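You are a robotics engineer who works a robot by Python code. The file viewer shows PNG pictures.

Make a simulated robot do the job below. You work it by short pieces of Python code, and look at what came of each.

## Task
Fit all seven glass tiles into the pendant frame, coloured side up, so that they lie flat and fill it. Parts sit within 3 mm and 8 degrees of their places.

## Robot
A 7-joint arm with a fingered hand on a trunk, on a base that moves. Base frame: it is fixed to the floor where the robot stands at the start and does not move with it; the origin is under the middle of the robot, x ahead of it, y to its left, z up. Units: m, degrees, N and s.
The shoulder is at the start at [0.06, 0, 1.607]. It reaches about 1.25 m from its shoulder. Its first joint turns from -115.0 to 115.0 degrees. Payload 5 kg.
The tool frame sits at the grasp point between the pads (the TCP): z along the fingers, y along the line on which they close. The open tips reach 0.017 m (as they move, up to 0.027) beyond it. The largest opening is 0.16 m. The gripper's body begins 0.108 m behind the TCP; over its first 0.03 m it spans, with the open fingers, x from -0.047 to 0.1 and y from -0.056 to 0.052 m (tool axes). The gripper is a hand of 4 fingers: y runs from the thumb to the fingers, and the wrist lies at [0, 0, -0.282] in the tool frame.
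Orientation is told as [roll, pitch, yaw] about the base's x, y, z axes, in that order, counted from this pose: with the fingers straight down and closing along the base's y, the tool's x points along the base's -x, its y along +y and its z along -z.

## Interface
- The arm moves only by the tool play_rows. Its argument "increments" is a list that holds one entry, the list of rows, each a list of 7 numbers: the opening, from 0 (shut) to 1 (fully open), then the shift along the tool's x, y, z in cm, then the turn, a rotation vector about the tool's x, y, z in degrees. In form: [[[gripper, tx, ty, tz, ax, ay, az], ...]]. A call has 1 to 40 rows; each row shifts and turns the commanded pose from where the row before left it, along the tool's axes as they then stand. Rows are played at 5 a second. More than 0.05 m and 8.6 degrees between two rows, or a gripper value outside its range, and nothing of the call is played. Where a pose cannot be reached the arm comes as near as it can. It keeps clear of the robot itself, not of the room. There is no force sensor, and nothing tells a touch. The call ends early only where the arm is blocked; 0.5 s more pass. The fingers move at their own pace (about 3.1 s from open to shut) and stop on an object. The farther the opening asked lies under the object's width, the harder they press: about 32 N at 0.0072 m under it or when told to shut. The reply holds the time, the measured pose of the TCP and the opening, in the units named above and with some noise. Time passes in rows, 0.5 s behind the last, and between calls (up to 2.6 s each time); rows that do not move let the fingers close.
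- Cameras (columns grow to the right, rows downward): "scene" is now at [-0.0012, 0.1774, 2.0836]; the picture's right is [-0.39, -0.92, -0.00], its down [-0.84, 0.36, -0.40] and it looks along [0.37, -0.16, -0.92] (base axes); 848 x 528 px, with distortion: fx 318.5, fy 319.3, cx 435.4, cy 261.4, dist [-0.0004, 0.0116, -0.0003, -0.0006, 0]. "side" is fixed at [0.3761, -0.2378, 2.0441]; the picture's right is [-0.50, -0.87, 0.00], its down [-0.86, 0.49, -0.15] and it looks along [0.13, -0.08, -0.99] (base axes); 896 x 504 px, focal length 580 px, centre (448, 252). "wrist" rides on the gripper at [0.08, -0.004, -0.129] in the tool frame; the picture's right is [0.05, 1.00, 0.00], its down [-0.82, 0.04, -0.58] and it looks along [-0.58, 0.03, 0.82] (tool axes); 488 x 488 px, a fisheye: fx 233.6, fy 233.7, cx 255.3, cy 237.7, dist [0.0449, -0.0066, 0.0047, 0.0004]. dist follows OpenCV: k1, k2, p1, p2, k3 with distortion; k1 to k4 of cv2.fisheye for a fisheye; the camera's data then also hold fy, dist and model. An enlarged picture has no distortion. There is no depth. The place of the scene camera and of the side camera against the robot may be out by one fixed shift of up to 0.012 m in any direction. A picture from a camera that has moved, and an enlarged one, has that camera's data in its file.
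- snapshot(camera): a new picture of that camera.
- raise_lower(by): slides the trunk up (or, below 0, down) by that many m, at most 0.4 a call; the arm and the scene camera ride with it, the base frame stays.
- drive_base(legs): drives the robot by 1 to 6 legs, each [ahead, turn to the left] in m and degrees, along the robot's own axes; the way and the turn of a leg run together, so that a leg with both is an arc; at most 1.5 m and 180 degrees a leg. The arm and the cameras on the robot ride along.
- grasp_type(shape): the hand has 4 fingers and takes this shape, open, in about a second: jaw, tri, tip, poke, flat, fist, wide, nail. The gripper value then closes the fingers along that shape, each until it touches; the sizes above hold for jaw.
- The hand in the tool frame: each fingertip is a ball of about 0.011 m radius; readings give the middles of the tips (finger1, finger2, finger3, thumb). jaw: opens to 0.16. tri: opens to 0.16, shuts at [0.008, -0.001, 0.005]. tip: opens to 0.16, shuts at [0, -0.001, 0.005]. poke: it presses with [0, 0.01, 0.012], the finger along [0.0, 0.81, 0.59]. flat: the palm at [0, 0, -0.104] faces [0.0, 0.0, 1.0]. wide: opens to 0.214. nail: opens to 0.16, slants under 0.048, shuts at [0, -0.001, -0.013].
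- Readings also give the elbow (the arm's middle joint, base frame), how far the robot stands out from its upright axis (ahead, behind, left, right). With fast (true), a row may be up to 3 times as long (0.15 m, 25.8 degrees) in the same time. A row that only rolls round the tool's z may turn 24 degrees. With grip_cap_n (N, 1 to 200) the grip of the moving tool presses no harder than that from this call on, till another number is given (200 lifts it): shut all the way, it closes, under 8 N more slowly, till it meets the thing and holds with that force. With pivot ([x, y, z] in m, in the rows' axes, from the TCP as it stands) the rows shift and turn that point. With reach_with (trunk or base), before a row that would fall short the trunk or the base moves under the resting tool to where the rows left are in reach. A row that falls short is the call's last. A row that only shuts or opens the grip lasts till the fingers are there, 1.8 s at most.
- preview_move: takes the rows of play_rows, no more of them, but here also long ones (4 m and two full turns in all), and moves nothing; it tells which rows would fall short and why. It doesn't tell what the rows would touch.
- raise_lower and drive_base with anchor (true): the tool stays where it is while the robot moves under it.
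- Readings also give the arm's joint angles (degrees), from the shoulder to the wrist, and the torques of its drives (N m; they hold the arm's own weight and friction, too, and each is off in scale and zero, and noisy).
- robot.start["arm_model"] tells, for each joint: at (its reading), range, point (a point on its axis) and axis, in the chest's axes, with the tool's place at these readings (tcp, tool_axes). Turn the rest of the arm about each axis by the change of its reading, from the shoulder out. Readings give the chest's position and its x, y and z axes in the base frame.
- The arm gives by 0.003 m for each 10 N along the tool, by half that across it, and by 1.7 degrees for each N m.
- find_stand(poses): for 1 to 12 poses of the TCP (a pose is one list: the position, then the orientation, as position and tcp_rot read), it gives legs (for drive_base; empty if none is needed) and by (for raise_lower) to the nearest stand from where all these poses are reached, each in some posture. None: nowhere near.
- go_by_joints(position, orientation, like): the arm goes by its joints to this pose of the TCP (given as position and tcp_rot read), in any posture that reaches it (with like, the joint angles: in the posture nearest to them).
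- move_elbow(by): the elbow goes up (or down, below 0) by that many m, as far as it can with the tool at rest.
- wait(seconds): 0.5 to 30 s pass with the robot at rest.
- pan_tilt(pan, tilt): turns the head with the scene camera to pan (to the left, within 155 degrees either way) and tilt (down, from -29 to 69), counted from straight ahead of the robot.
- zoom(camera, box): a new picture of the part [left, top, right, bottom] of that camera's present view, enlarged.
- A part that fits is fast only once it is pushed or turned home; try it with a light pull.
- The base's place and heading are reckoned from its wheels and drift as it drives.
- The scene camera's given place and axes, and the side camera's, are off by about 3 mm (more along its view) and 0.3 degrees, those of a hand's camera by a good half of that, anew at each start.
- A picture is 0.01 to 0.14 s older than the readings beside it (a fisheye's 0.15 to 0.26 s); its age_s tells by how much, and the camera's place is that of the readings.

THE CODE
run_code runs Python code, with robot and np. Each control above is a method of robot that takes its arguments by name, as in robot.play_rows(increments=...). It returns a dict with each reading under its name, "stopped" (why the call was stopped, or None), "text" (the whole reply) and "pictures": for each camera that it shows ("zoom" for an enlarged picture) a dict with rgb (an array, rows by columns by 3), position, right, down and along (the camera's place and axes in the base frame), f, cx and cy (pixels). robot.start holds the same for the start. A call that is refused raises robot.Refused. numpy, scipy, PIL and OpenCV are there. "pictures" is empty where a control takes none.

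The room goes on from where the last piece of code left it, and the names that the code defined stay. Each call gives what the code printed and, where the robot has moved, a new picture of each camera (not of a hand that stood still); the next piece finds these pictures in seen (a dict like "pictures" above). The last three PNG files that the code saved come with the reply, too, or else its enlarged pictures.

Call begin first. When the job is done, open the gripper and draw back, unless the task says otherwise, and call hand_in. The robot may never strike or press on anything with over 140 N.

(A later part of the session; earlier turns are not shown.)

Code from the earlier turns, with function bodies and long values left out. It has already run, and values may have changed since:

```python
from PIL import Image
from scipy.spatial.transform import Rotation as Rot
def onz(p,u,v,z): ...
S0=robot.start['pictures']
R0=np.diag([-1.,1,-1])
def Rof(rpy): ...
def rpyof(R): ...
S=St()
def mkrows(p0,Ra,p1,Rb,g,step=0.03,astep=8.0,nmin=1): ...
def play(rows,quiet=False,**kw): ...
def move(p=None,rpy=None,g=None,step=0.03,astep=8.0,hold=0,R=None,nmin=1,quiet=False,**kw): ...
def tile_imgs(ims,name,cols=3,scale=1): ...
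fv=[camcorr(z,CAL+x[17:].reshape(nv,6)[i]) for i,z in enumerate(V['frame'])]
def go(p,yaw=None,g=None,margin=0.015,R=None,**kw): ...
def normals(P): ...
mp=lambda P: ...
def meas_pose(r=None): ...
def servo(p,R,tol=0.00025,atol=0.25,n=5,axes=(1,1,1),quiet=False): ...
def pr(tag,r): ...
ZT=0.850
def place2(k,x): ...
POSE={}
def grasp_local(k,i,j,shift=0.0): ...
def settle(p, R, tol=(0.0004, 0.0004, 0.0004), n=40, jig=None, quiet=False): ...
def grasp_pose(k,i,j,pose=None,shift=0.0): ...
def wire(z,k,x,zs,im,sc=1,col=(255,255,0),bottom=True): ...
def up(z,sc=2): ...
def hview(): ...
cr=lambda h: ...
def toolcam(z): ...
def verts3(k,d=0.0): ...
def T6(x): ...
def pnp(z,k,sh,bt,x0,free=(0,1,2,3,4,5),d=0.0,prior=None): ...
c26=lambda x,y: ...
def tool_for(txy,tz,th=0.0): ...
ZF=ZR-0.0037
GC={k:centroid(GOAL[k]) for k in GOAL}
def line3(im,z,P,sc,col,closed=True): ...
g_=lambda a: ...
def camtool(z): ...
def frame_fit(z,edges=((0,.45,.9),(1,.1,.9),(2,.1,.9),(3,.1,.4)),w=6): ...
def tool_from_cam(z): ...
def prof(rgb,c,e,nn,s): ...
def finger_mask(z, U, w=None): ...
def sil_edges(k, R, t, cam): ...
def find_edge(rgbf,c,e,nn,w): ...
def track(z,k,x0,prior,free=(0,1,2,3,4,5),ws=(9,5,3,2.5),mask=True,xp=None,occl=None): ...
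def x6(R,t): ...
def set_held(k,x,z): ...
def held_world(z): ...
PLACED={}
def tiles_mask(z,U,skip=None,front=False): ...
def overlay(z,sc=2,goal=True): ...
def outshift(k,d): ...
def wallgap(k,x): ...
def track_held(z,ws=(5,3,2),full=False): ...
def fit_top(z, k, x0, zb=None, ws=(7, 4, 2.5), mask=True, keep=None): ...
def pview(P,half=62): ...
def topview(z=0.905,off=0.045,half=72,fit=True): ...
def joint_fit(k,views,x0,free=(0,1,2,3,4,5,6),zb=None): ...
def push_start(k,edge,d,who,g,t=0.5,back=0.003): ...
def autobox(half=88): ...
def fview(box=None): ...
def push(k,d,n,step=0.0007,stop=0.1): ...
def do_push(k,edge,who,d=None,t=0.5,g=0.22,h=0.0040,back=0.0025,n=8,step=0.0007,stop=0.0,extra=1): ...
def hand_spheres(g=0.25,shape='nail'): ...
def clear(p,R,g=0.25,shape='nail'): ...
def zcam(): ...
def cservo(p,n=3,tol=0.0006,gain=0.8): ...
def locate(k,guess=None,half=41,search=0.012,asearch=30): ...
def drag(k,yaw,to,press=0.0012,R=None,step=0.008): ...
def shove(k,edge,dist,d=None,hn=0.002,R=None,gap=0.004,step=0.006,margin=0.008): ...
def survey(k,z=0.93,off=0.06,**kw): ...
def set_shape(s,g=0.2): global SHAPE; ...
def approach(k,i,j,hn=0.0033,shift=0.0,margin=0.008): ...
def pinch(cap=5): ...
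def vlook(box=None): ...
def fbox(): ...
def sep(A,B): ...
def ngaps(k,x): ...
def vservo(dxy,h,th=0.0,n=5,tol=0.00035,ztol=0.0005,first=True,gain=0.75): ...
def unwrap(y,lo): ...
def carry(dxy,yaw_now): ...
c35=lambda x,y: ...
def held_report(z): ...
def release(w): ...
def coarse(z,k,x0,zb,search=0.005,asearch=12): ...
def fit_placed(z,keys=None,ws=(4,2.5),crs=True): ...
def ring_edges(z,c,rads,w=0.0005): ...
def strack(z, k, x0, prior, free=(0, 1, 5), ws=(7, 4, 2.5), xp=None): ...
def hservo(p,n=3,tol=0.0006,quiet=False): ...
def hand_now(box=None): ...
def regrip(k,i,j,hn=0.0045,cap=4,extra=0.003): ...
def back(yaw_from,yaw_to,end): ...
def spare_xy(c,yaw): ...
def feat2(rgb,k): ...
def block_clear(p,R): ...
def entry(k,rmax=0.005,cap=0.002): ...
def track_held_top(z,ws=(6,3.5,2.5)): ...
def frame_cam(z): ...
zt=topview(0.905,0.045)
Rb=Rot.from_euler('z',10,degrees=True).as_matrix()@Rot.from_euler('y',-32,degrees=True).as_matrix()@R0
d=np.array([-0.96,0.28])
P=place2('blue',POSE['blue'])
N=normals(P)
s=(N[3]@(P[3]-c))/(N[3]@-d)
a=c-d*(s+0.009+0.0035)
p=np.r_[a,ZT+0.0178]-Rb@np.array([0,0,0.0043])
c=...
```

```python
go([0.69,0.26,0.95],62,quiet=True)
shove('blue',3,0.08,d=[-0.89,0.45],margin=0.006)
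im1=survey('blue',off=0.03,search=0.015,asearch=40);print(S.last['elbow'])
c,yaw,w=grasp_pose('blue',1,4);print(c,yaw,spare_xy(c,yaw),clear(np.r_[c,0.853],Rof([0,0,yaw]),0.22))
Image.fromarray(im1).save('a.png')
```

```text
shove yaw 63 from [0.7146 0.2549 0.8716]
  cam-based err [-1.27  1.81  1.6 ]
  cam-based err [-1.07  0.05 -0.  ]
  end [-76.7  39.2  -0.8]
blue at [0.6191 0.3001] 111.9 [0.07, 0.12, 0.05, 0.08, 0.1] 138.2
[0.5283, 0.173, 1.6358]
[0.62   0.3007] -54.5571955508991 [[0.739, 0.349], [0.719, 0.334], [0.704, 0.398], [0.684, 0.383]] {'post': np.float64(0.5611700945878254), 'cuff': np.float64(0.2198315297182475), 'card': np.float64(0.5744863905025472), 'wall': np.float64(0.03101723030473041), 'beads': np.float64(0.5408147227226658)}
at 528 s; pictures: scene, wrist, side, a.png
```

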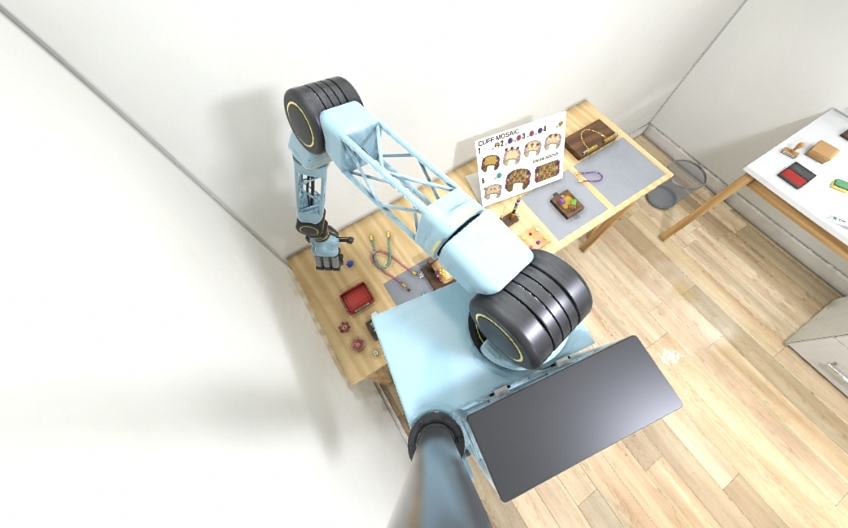

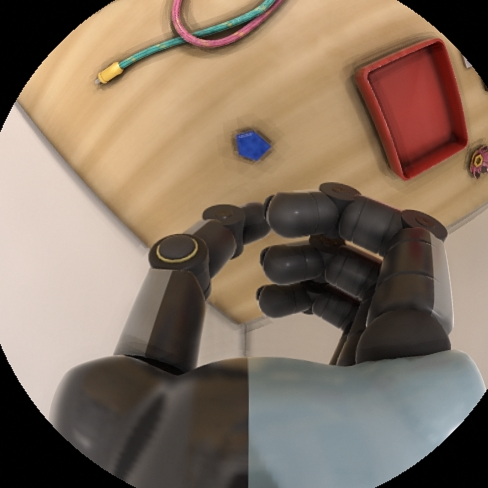

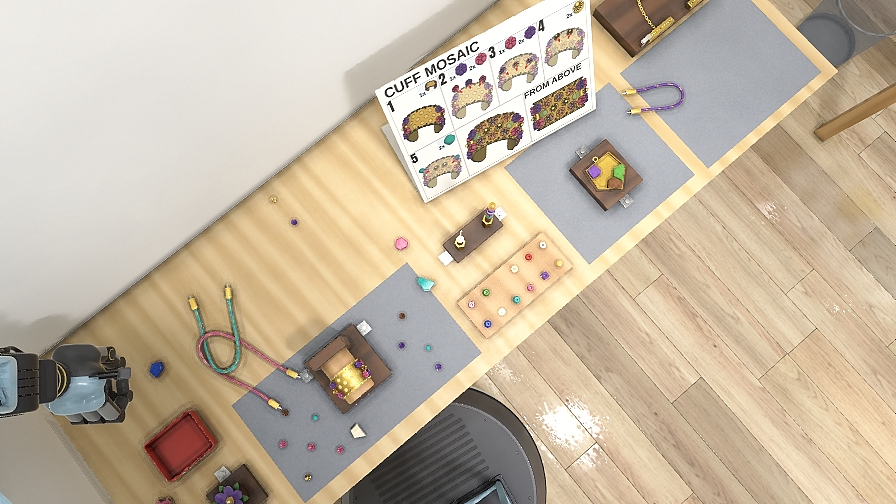

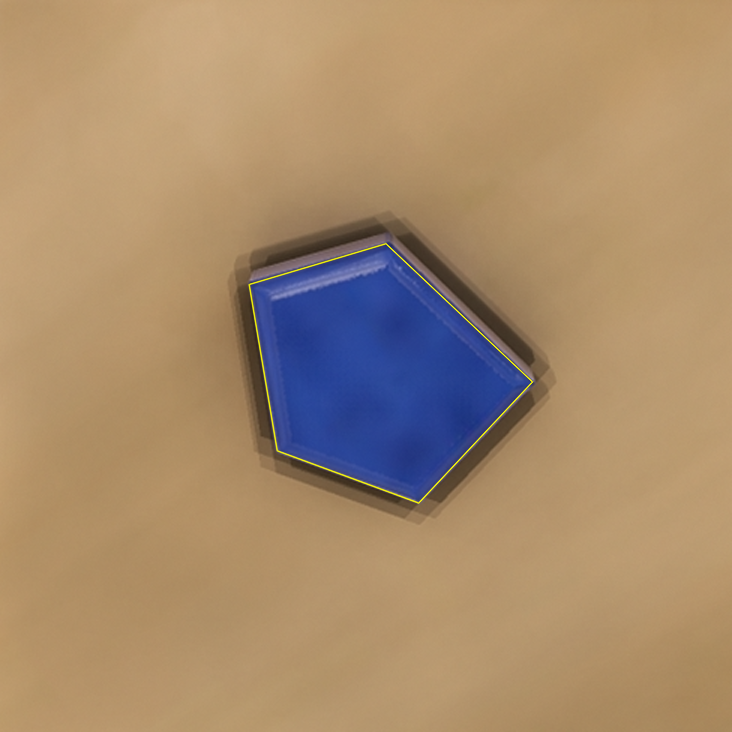

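```python
def narrow_shift(k,i,j,a=0.0025):
    w0=grasp_local(k,i,j,0)[2];w1=grasp_local(k,i,j,0.001)[2];s=grasp_local(k,i,j,0)[3]
    sh=-a if w1>w0 else a;print('grasp range',(np.array(s)*1e3).round(1),'shift',sh);return sh
go([0.60,0.28,0.98],5,quiet=True);go([0.60,0.29,0.98],-54,quiet=True);set_shape('nail',0.2)
im=approach('blue',1,4,hn=0.003,shift=narrow_shift('blue',1,4));Image.fromarray(im).save('b.png')
pinch()
```

```text
g 0.2 w 0.0319 [[0.03, 0.1254, -0.0157], [0.0003, 0.0263, -0.0114], [-0.0301, 0.1226, -0.0129], [0.0001, -0.0284, -0.0143]] t 537.5
grasp range [ 0.  -5.7 10.7] shift 0.0025
grasp blue [0.6185 0.3027] -54.6 21.1
  err [-3.71  4.53 12.51] -0.7 [0.1, 0.08, 0.12, 0.12, 0.05]
  err [-0.38 -0.07  1.34] -0.9 [0.06, -0.03, 0.04, 0.05, -0.06]
  err [-0.38 -0.1   1.25] -0.3 [0.1, 0.01, 0.09, 0.1, -0.0]
  err [-0.36  0.19  0.12] -0.2 [0.09, 0.03, 0.09, 0.09, 0.01]
g 0.13814694568885533 w 0.0226 [[0.03, 0.1254, -0.0157], [0.0001, 0.0213, -0.0119], [-0.0301, 0.1239, -0.0137], [-0.0002, -0.0235, -0.0142]] t 545.8
g 0.10689694568885534 w 0.0168 [[0.0301, 0.1219, -0.0112], [0.0002, 0.0191, -0.0119], [-0.0304, 0.1178, -0.0096], [0.0, -0.0208, -0.0145]] t 546.9
g 0.07564694568885534 w 0.0158 [[0.0299, 0.114, -0.0064], [0.0002, 0.0191, -0.0119], [-0.0293, 0.1136, -0.0045], [0.0, -0.0208, -0.0145]] t 548.2
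g 0.05064694568885534 w 0.0159 [[0.0299, 0.1102, -0.0032], [0.0002, 0.0191, -0.0119], [-0.0298, 0.1081, -0.0007], [0.0, -0.0208, -0.0145]] t 549.0
held [-3.19 -0.5   2.59] [  2.1  -1.7 113.9] q 0.03 89 w 0.0158 hz0 3.12
held [-4.87 -0.48  4.95] [  0.4  -0.7 113.5] q 0.02 90 w 0.0158 hz0 3.12
held [-4.88 -0.48  4.97] [  0.3  -0.7 113.5] q 0.03 90 w 0.0158 hz0 3.12
at 555 s; pictures: scene, wrist, side, b.png, a.png
```

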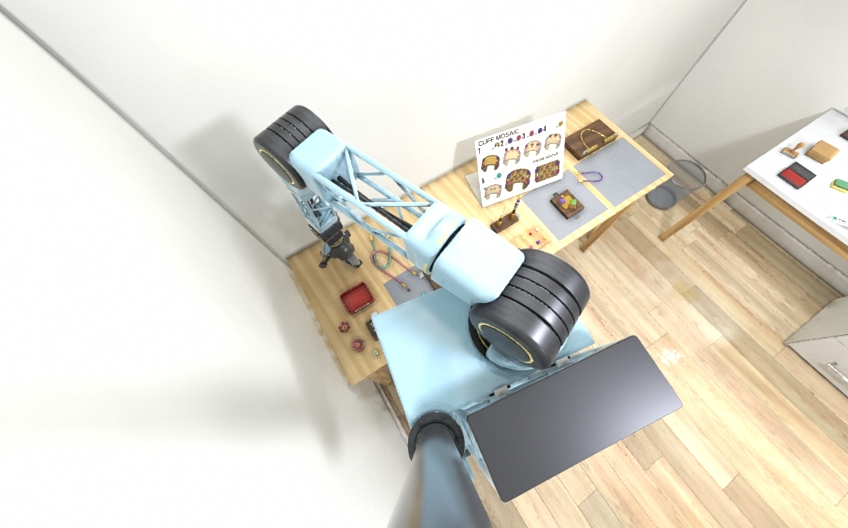

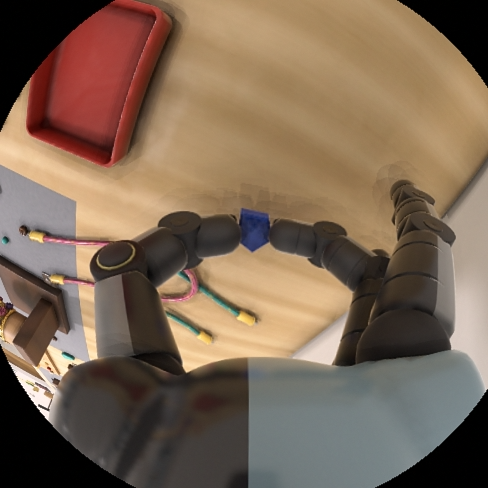

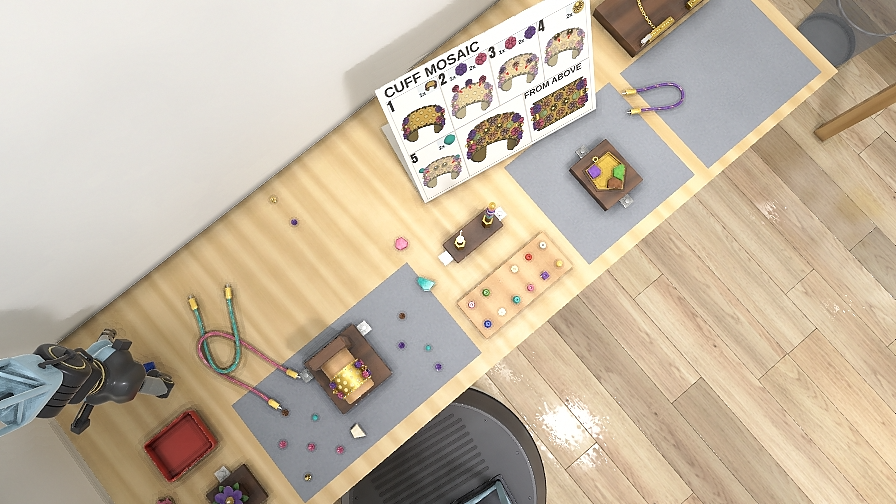

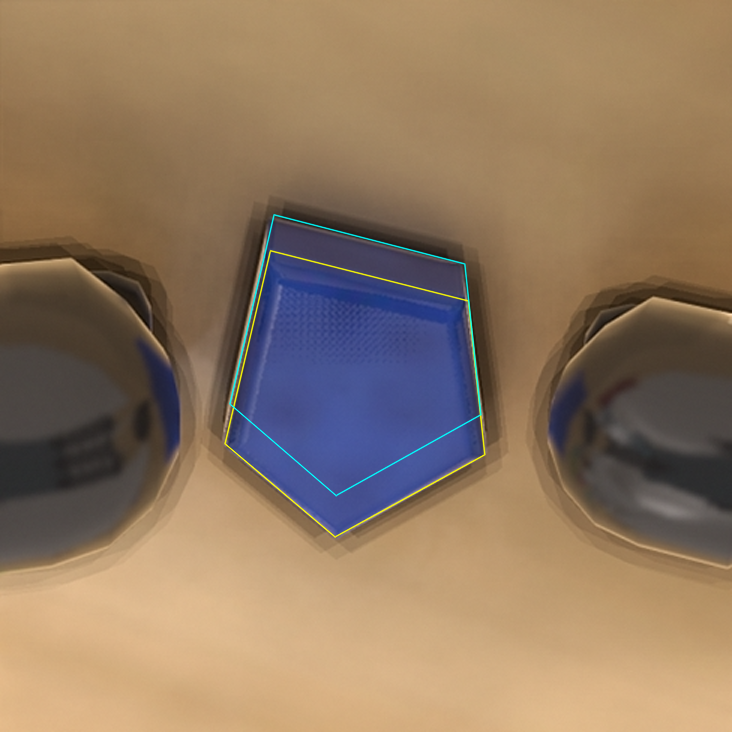

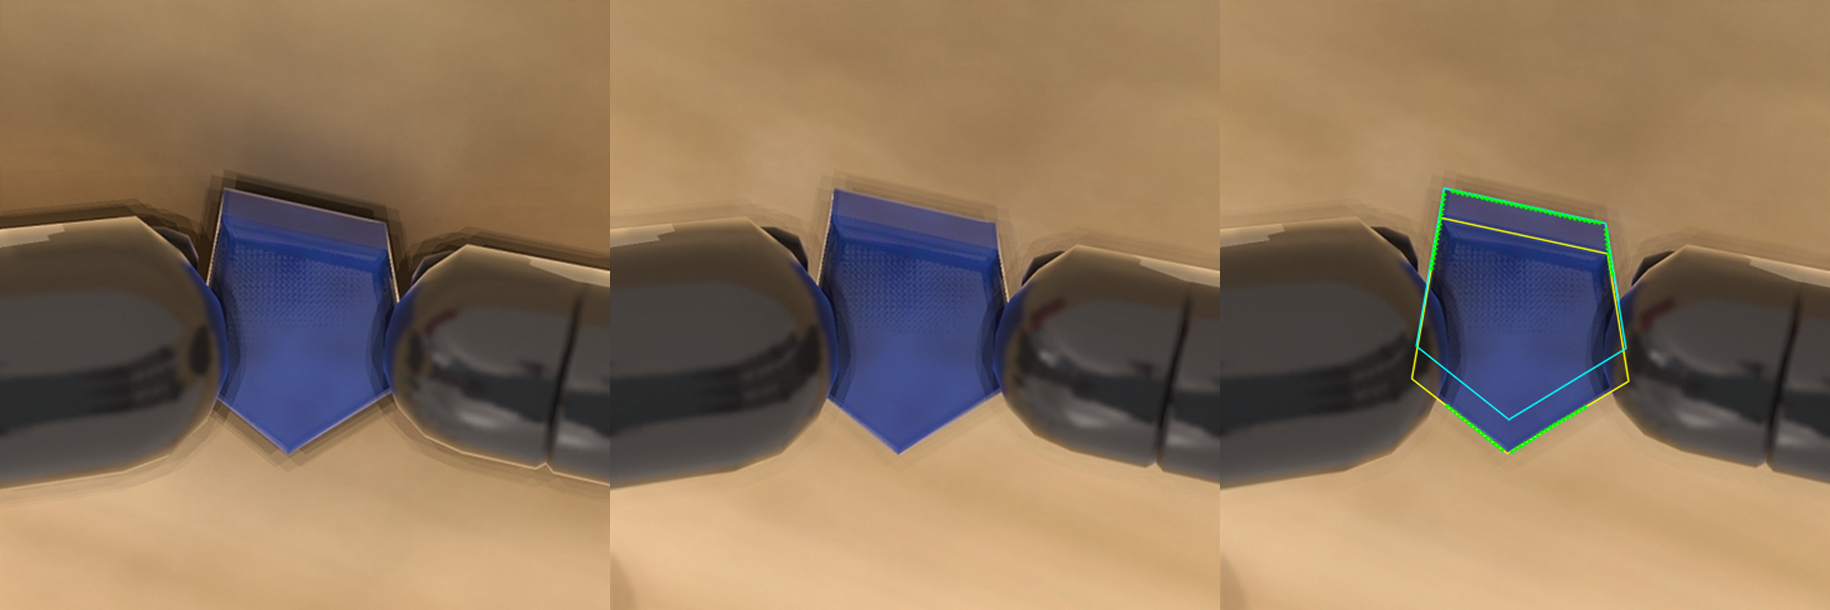

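```python
robot.wait(seconds=8)
for s_ in(1,-1,1,-1): move(S.p+[0,0.025*s_,0.01*s_],step=0.025,quiet=True)
h=hview();print(h['w'])
S.hz=0.0032
for hh in(S.h,h):
    x,e=track_held(hh,ws=(9,5,3,2.5));print((S.held[2]*1e3).round(2),np.degrees(x[5]),e)
tile_imgs([S.h['rgb'],overlay(h,1),np.clip(np.abs(h['rgb'].astype(int)-S.h['rgb'])*3,0,255).astype(np.uint8)],'a.png',3,1.25);S.h=h
```

```text
0.0152
[-3.88 -0.65  3.2 ] 112.77394193378838 0.48959708318942685
[-3.89 -0.57  3.2 ] 112.79524980684985 0.43712166153538545
at 567 s; pictures: scene, wrist, side, a.png
```

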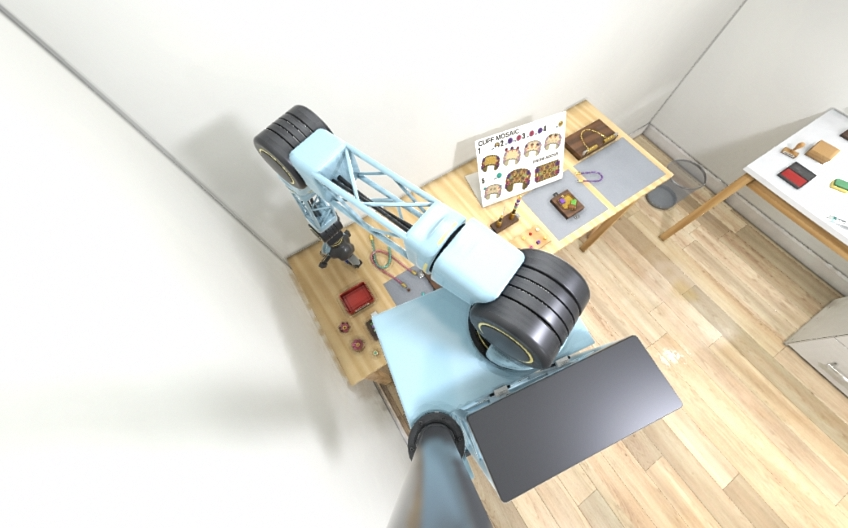

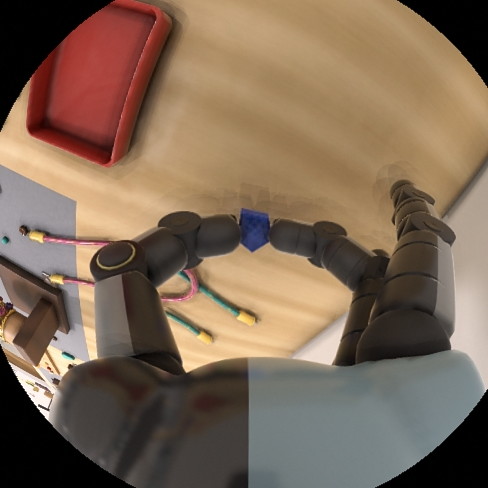

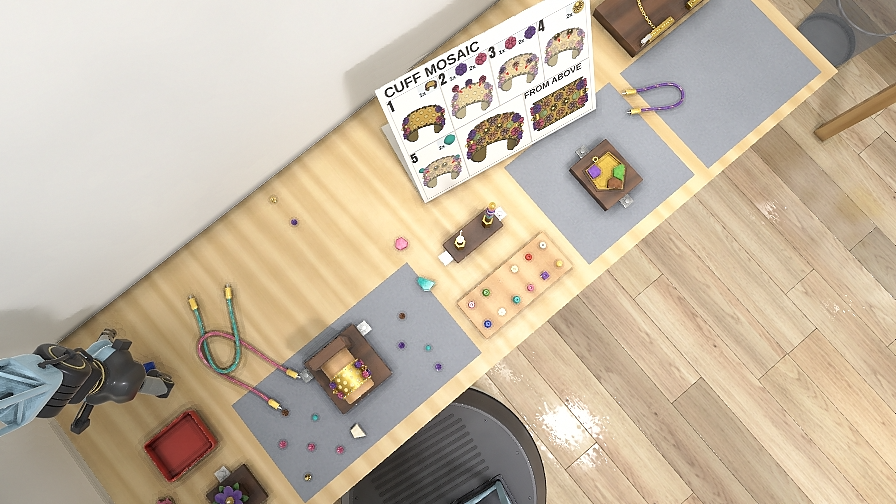

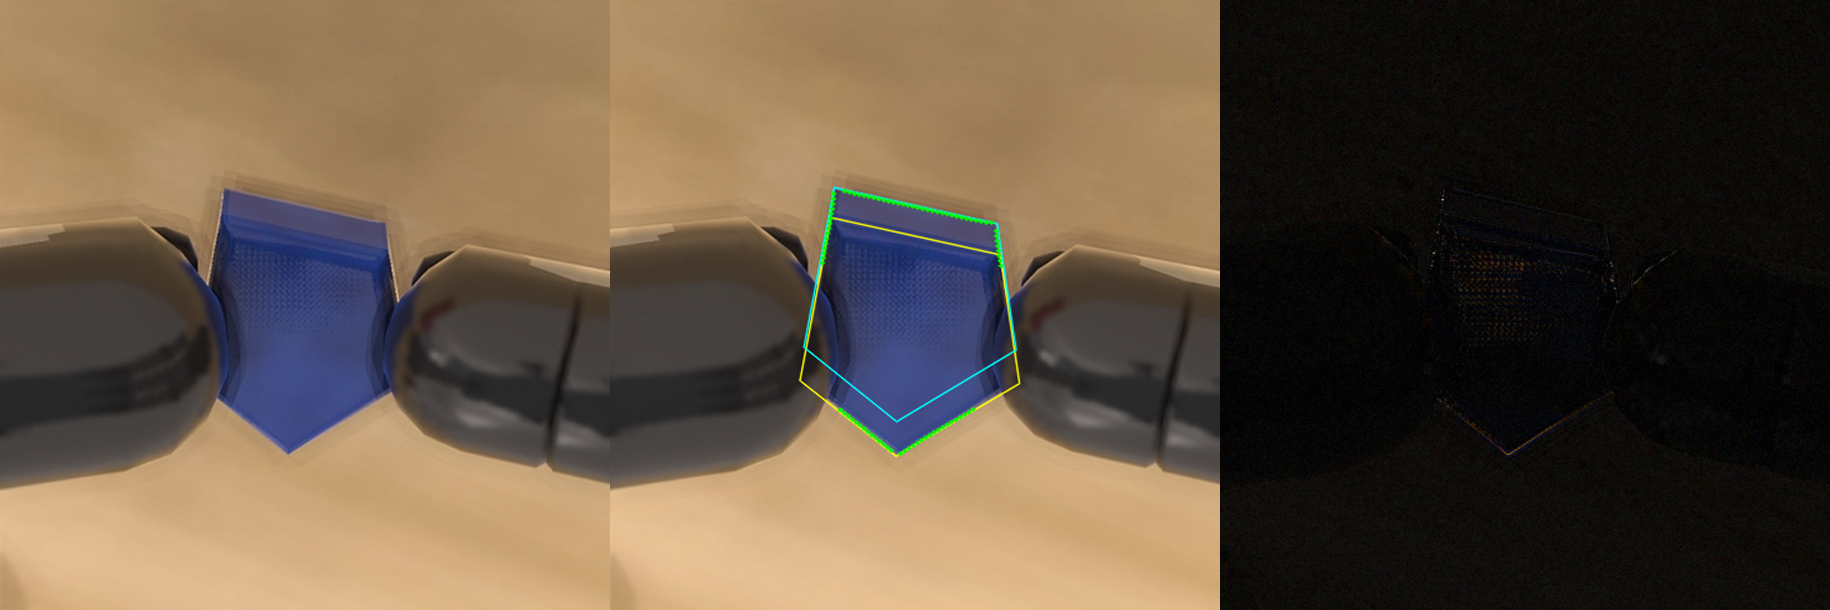

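```python
def carry(dxy,yaw_now,lo=-300):
    k=S.held[0];p,R=tool_for(GC[k]+dxy,ZF+0.03);yf=unwrap(rpyof(R)[2],lo);print('place yaw',round(yf,1))
    go([min(S.p[0],0.62),S.p[1],1.03],step=0.018,quiet=True,margin=0.004)
    W=[[0.50,-0.20,1.12],[0.43,-0.50,1.12],[0.47,-0.68,1.07]]
    for w,f in zip(W,(0.4,0.8,1.0)): r=go(w,yaw_now+(yf-yaw_now)*f,step=0.018,astep=4.5,quiet=True);print('  w',r['width'],end='')
    go(p,R=R,step=0.015,hold=2,margin=0.008);S.yaw=yf
en=entry('blue',rmax=0.002);p,R=tool_for(GC['blue']+en,ZF);print(block_clear(p,R))
carry(en,-54.6)
h=hview();x,e=track_held(h,ws=(9,5,3,2.5));print((S.held[2]*1e3).round(2),e,h['w'])
z=frame_cam(fview(fbox()));held_report(z)
tile_imgs([S.h['rgb'],overlay(h,1),overlay(z,1)],'a.png',3,1.25)
```

```text
entry (np.float64(0.66), array([0., 0.]), [0.88, 0.88], {'purple': 0.74, 'brown': 0.66})
0.0163
place yaw -168.3
  w 0.0151  w 0.0151  w 0.0154t 584.7 pos [0.4929, -0.6663, 0.9068] rot [0.3, -0.2, -168.2] w 0.0154 stop None | cmd [ 0.5011 -0.6681  0.9066] [   0.     0.  -168.3]
[-3.85  0.01  3.21] 0.5682747718748573 0.0154
d [-7.63  1.31] tilt [-0.   0.   3.1] corner heights [30.9 30.9 30.9 30.9 30.9] gaps [-1.55, -6.56] {'brown': -3.36}
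at 586 s; pictures: scene, wrist, side, a.png
```

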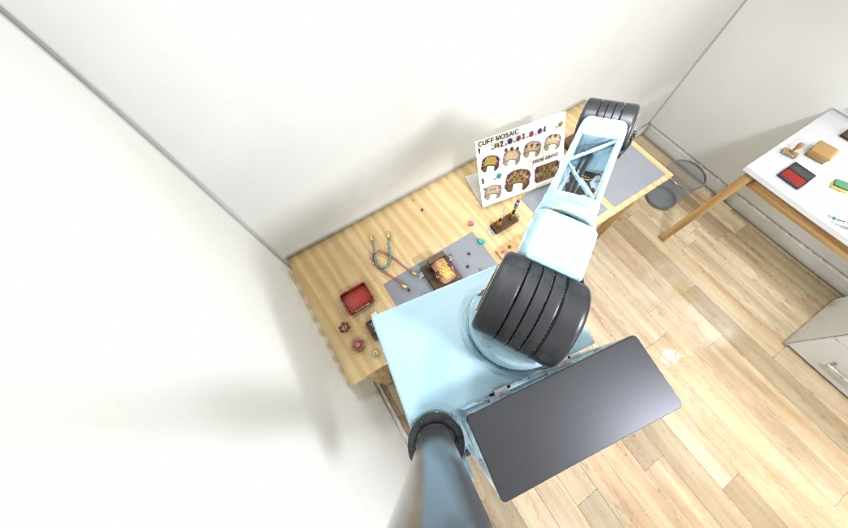

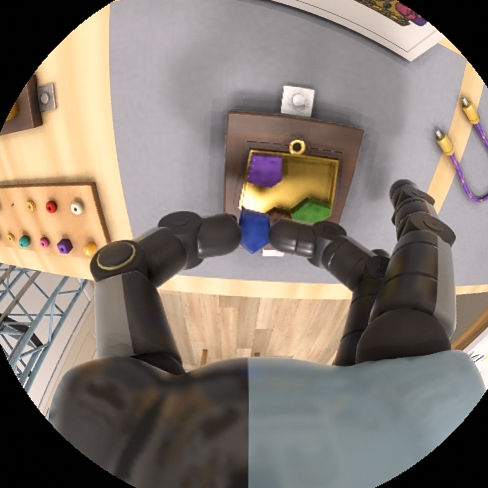

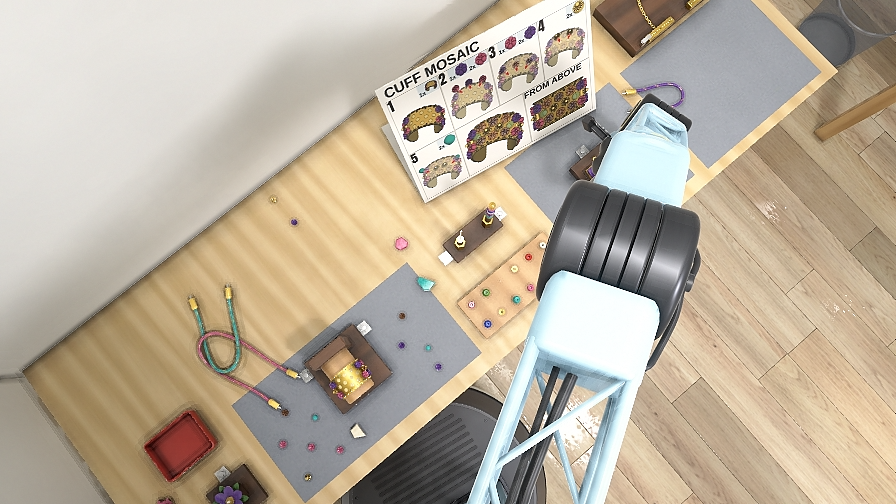

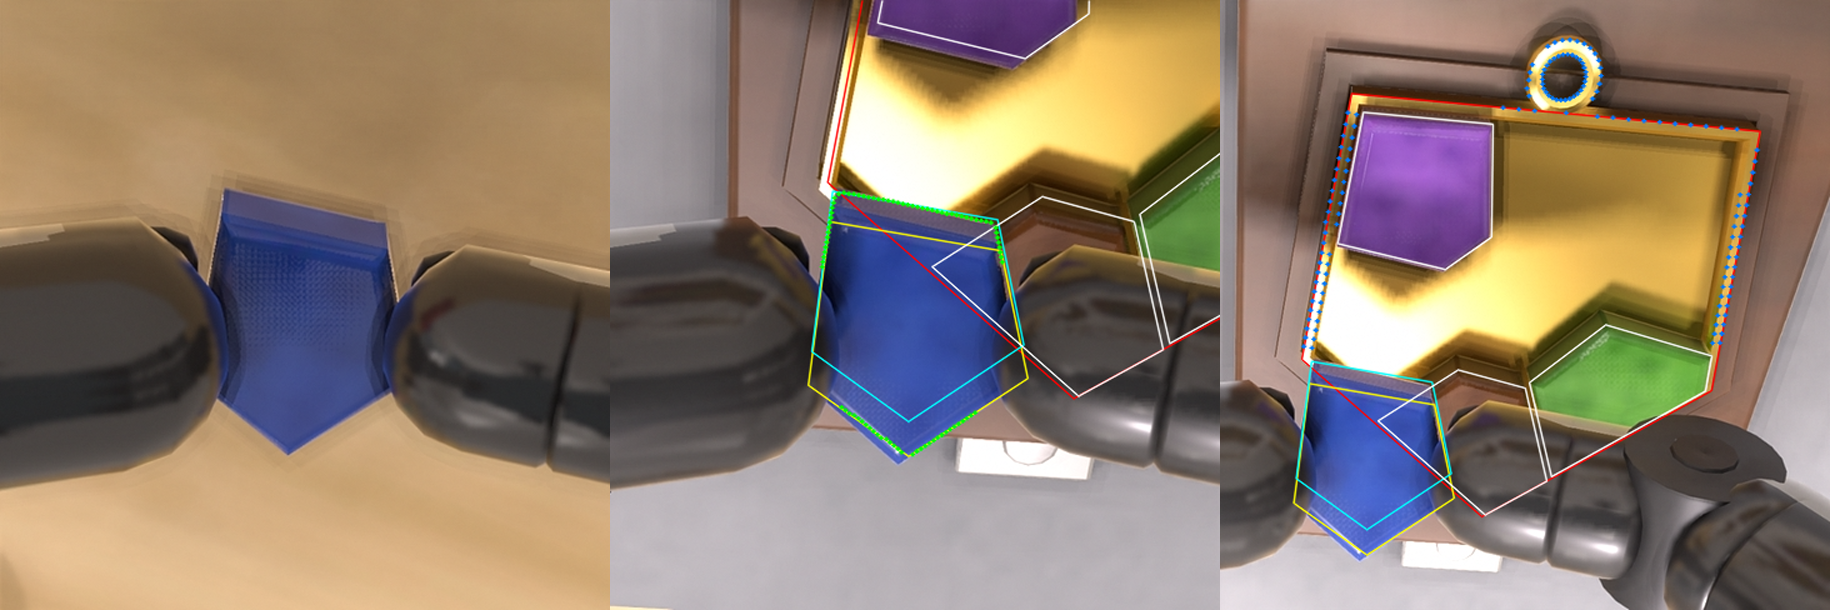

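```python
_play=play
def play(rows,quiet=False,**kw):
    r=_play(rows,quiet=quiet,**kw);e=np.array(r['position'])-S.p
    if np.linalg.norm(e)>0.003: S.p=S.p+e*0.75
    rv=Rot.from_matrix(Rof(r['tcp_rot'])@S.R.T).as_rotvec()
    if np.degrees(np.linalg.norm(rv))>0.7 and S.p[2]>0.9: S.R=Rot.from_rotvec(rv*0.7).as_matrix()@S.R
    return r
S.p=np.array(S.last['position'])
h=hview();R,t=held_world(h);x0=x6(R,t);tp_,Rt=tool_from_cam(h)
for zs in(0.0005,0.003):
    xp=x0.copy();xp[3:5]=0;xp[2]=tp_[2]-0.0035
    x,obs,e=strack(h,'blue',x0,np.array([.01,.01,zs,.3,.3,.3]),free=range(6),ws=(9,6,4,2.5),xp=xp);set_held('blue',x,h);print(np.degrees(x[3:]).round(1),(S.held[2]*1e3).round(2),e)
h['obs']=obs;P_=PLACED;PLACED={};im=overlay(h,3.5)[420:1400,450:1330];PLACED=P_
tile_imgs([up(h,3.5)[420:1400,450:1330],im],'a.png',2)
```

```text
[-3.6  6.1  0.7] [-4.74 -0.32  3.7 ] 0.29
[-1.8  8.2  0.2] [-5.33 -0.41  4.49] 0.27
at 586 s; pictures: scene, wrist, side, a.png
```

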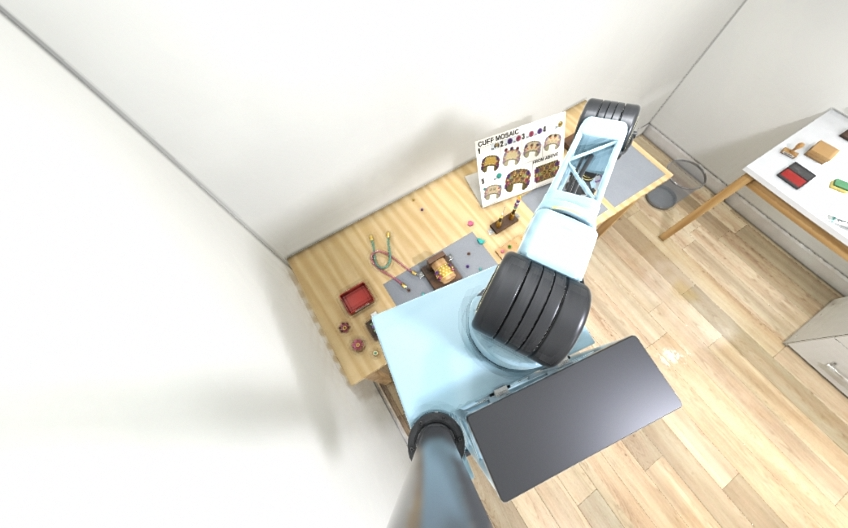

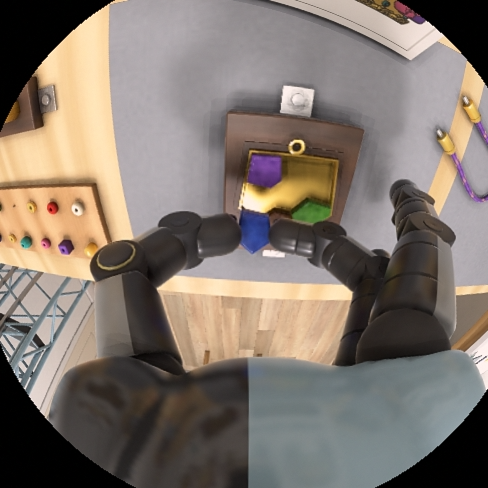

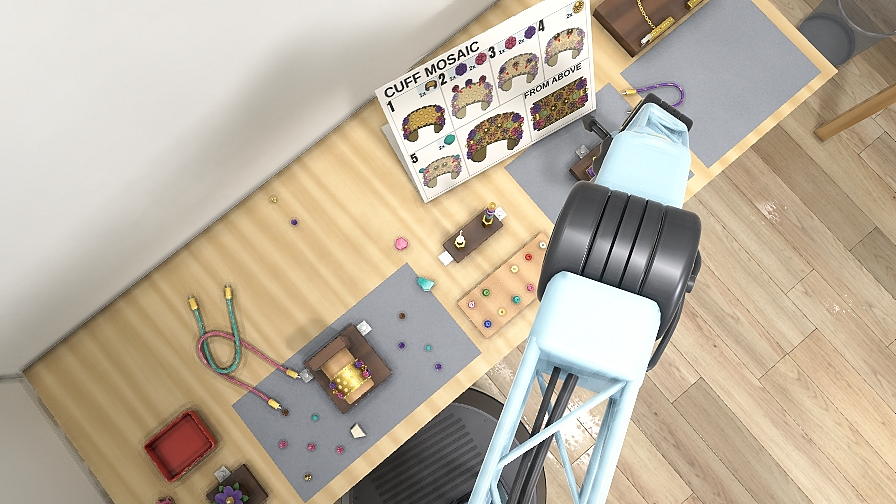

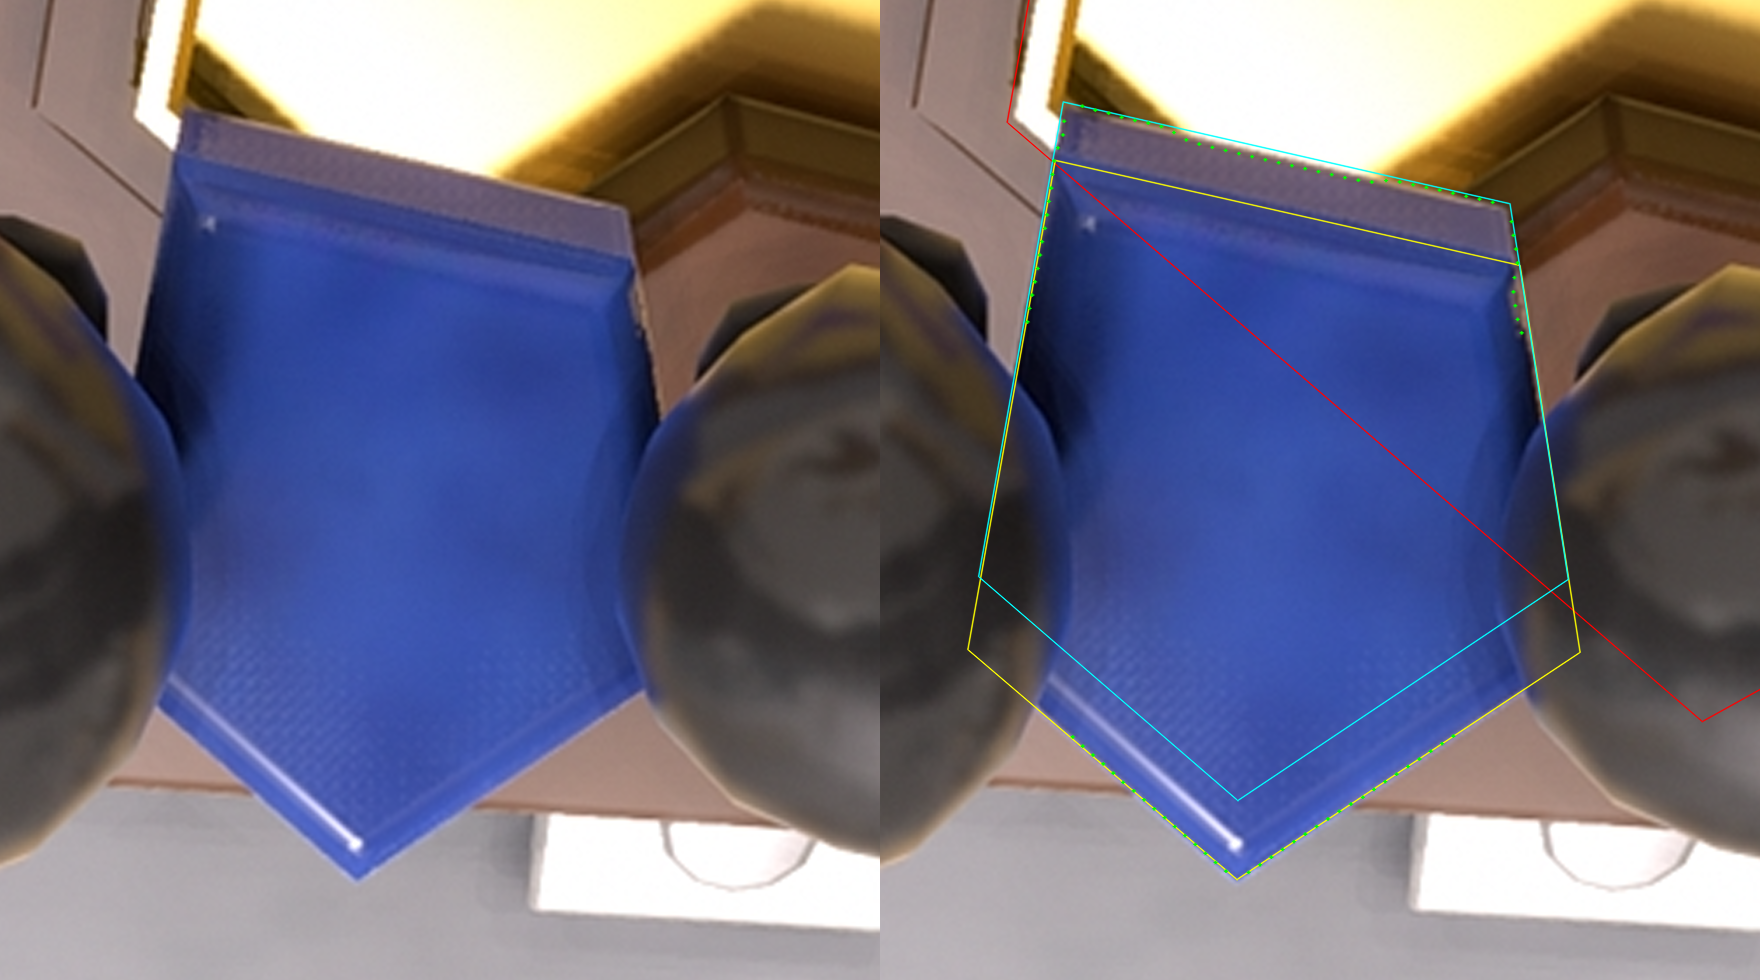

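```python
def set_down(xy,w,yaw=None):
    k=S.held[0];R=S.R if yaw is None else Rof([0,0,yaw])
    go([S.p[0],S.p[1],0.915],step=0.012,quiet=True,margin=0.008)
    go(np.r_[xy,0.915],R=R,step=0.015,astep=4,quiet=True);print('block',block_clear(np.r_[xy,0.855],R),spare_xy(xy,rpyof(R)[2]))
    move(np.r_[xy,0.872],step=0.008,hold=1,quiet=True);cservo(np.r_[xy,0.870],n=1)
    _play(mkrows(S.p,S.R,S.p-[0,0,0.0145],S.R,S.g,0.002)+[[S.g,0,0,0,0,0,0]],quiet=True)
    h=hview();tp_,Rt=tool_from_cam(h);print('hand height',round((tp_[2]-ZT)*1e3,1),rpyof(Rt).round(1),h['tips'])
    R_,t=held_world(h);x=x6(R_,t)
    _play([[(w+0.002)/0.16,0,0,0,0,0,0]]*2+[[(w+0.010)/0.16,0,0,0,0,0,0]]*2,quiet=True);S.held=None;POSE[k]=x[[0,1,5]]
    move(S.p+[0,0,0.03],step=0.008,hold=1,quiet=True);return h
h=set_down([0.46,-0.835],0.0211)
im=locate('blue',search=0.006,asearch=16);tile_imgs([up(h,1.5),im],'a.png',2)
```

```text
Traceback (most recent call last):
  File "code77", line 11, in <module>
    h=set_down([0.46,-0.835],0.0211)
  File "code77", line 4, in set_down
    go(np.r_[xy,0.915],R=R,step=0.015,astep=4,quiet=True);print('block',block_clear(np.r_[xy,0.855],R),spare_xy(xy,rpyof(R)[2]))
    ~~^^^^^^^^^^^^^^^^^^^^^^^^^^^^^^^^^^^^^^^^^^^^^^^^^^^
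  File "code16", line 35, in go
    if 'every row is in reach' not in pv['text']: raise RuntimeError(pv['text'])
                                                  ^^^^^^^^^^^^^^^^^^^^^^^^^^^^^^
RuntimeError: would fall short: row 3, 4 (row 3: the arm is stretched; short by 0.033 m and 0.0 degrees; the last pose is in reach with the trunk moved by -0.15 m; with reach_with the robot looks for a place from which the rows are in reach)
fingertips at the last pose, as now bent (base frame): [[0.511, -0.928, 0.913], [0.465, -0.853, 0.927], [0.453, -0.941, 0.913], [0.457, -0.814, 0.929]]
at 587 s; pictures: scene, wrist, side
```

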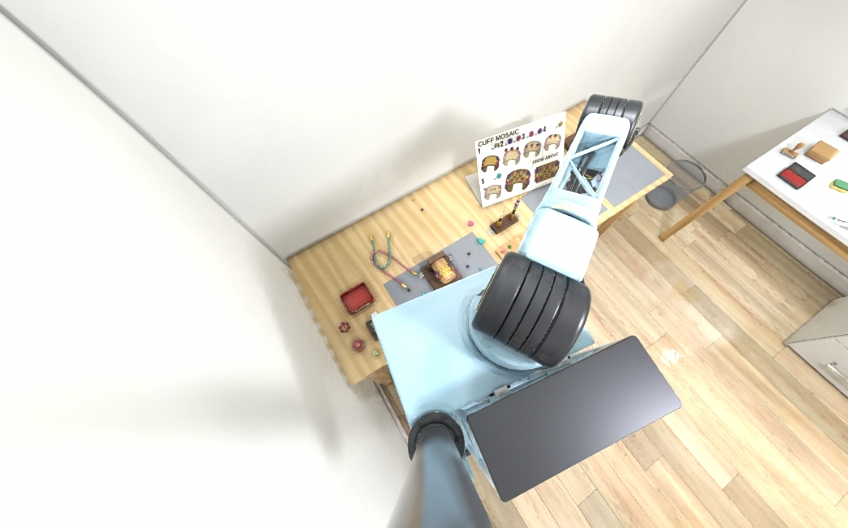

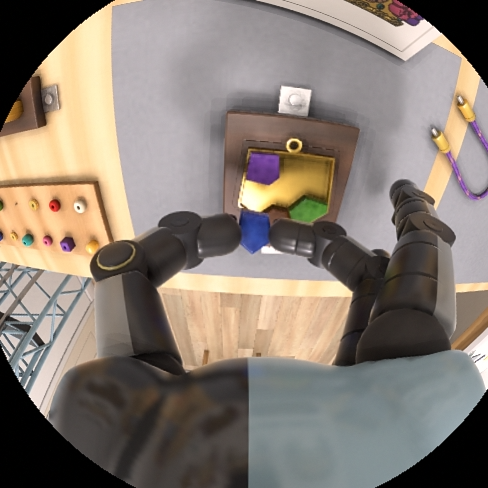

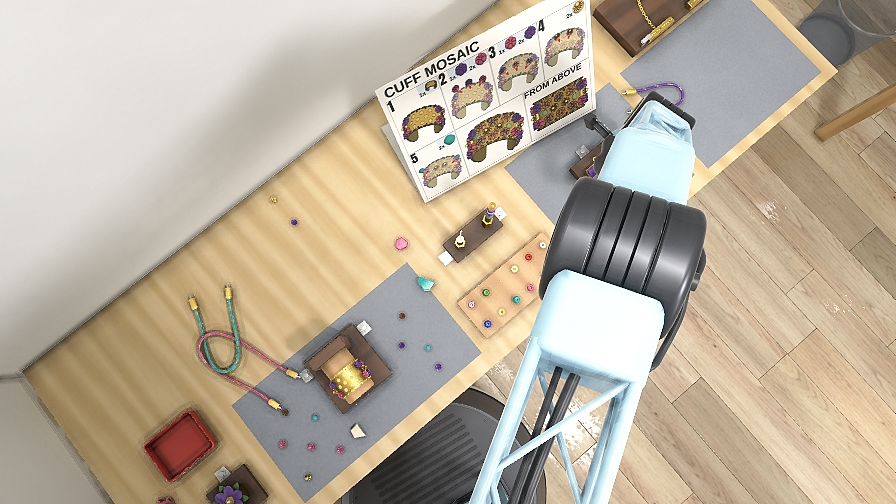

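```python
print(onz(S0['side'],600,283,0.85),onz(S0['side'],700,190,0.85),onz(fv[5],1207-976,935-488,0.853))
h=set_down([0.407,-0.695],0.0211,yaw=-180)
im=locate('blue',search=0.006,asearch=16);tile_imgs([up(h,1.5),im],'a.png',2)
```

```text
[ 0.3224 -0.5697  0.85  ] [ 0.3836 -0.859   0.85  ] [ 0.4351 -0.702   0.853 ]
block 0.0408 [[0.377, -0.82], [0.377, -0.795], [0.437, -0.82], [0.437, -0.795]]
  cam-based err [-1.24 -0.1   0.81]
hand height 8.2 [  1.2   0.1 179.8] [[0.0308, 0.1016, 0.0016], [0.0006, 0.0182, -0.0119], [-0.0299, 0.1024, 0.0011], [0.0, -0.0208, -0.0145]]
blue at [ 0.4032 -0.6978] -11.7 [-0.07, -0.06, -0.1, -0.07, -0.1] 92.5
at 599 s; pictures: scene, wrist, side, a.png
```

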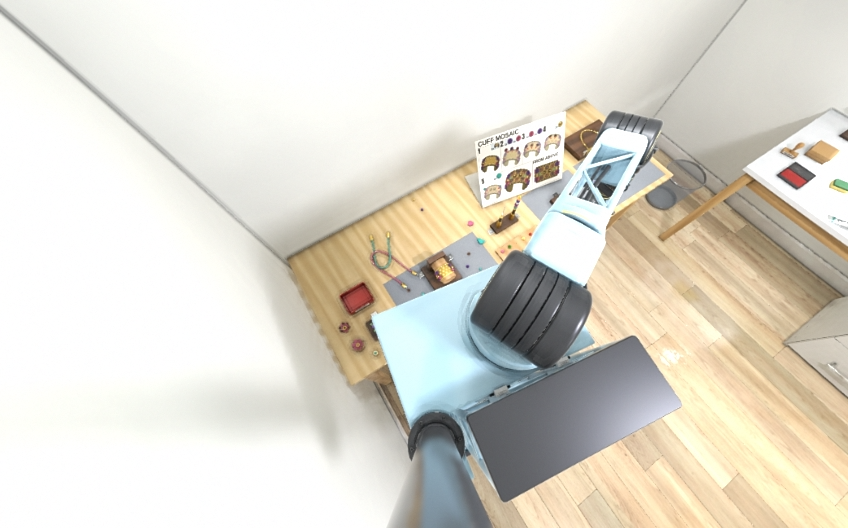

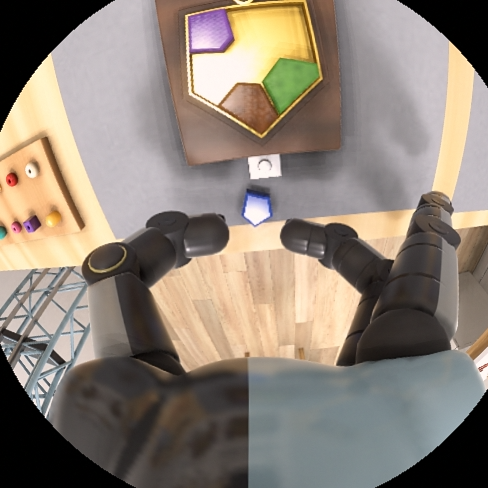

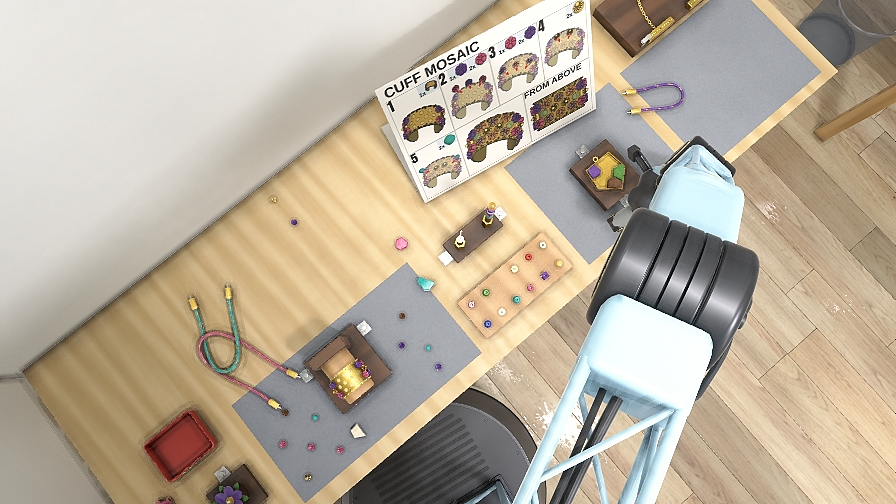

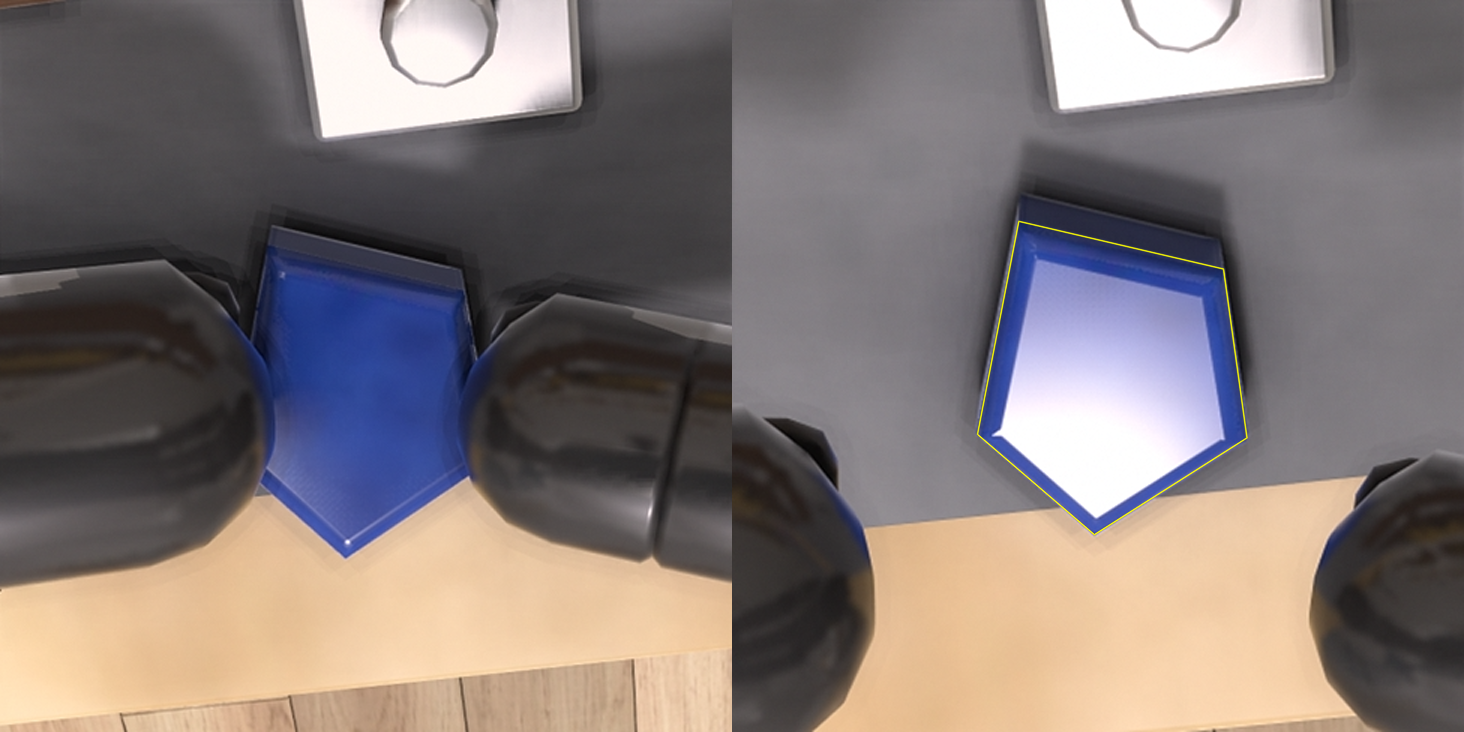

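```python
im=approach('blue',1,4,hn=0.004,shift=0.0015);pinch()
hz=S.hz;x,e=track_held(S.h);print((S.held[2]*1e3).round(2),e)
```

```text
grasp blue [ 0.4048 -0.6987] -178.2 21.5
  err [ 1.65  0.07 13.64] 0.3 [-0.09, 0.02, -0.03, -0.04, 0.04]
  err [0.41 0.1  0.24] 0.1 [-0.0, -0.06, -0.01, -0.01, -0.1]
g 0.1404444537348393 w 0.0227 [[0.0298, 0.1253, -0.0143], [0.0005, 0.0204, -0.012], [-0.0305, 0.124, -0.0154], [-0.0003, -0.0239, -0.0135]] t 604.3
g 0.10919445373483928 w 0.017 [[0.0298, 0.1253, -0.0143], [0.0003, 0.0189, -0.0123], [-0.0302, 0.1198, -0.011], [0.0002, -0.0218, -0.0139]] t 605.4
g 0.07794445373483928 w 0.0159 [[0.03, 0.111, -0.0045], [-0.0006, 0.0186, -0.0117], [-0.0295, 0.1125, -0.0039], [0.0003, -0.0206, -0.0133]] t 606.5
g 0.05294445373483929 w 0.0159 [[0.0305, 0.1079, -0.0013], [-0.0006, 0.0186, -0.0117], [-0.0295, 0.1125, -0.0039], [0.0003, -0.0206, -0.0133]] t 607.1
held [-1.7  -0.23  5.25] [ -2.7  -7.6 -10.9] q 0.21 91 w 0.0159 hz0 4.24
held [-3.28 -0.46  7.59] [ -3.1  -5.7 -11.2] q 0.22 92 w 0.016 hz0 4.24
held [-3.3  -0.47  7.61] [ -3.1  -5.6 -11.2] q 0.25 92 w 0.016 hz0 4.24
[-2.27 -0.64  4.23] 0.39171065761344825
at 613 s; pictures: scene, wrist, side, a.png
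```

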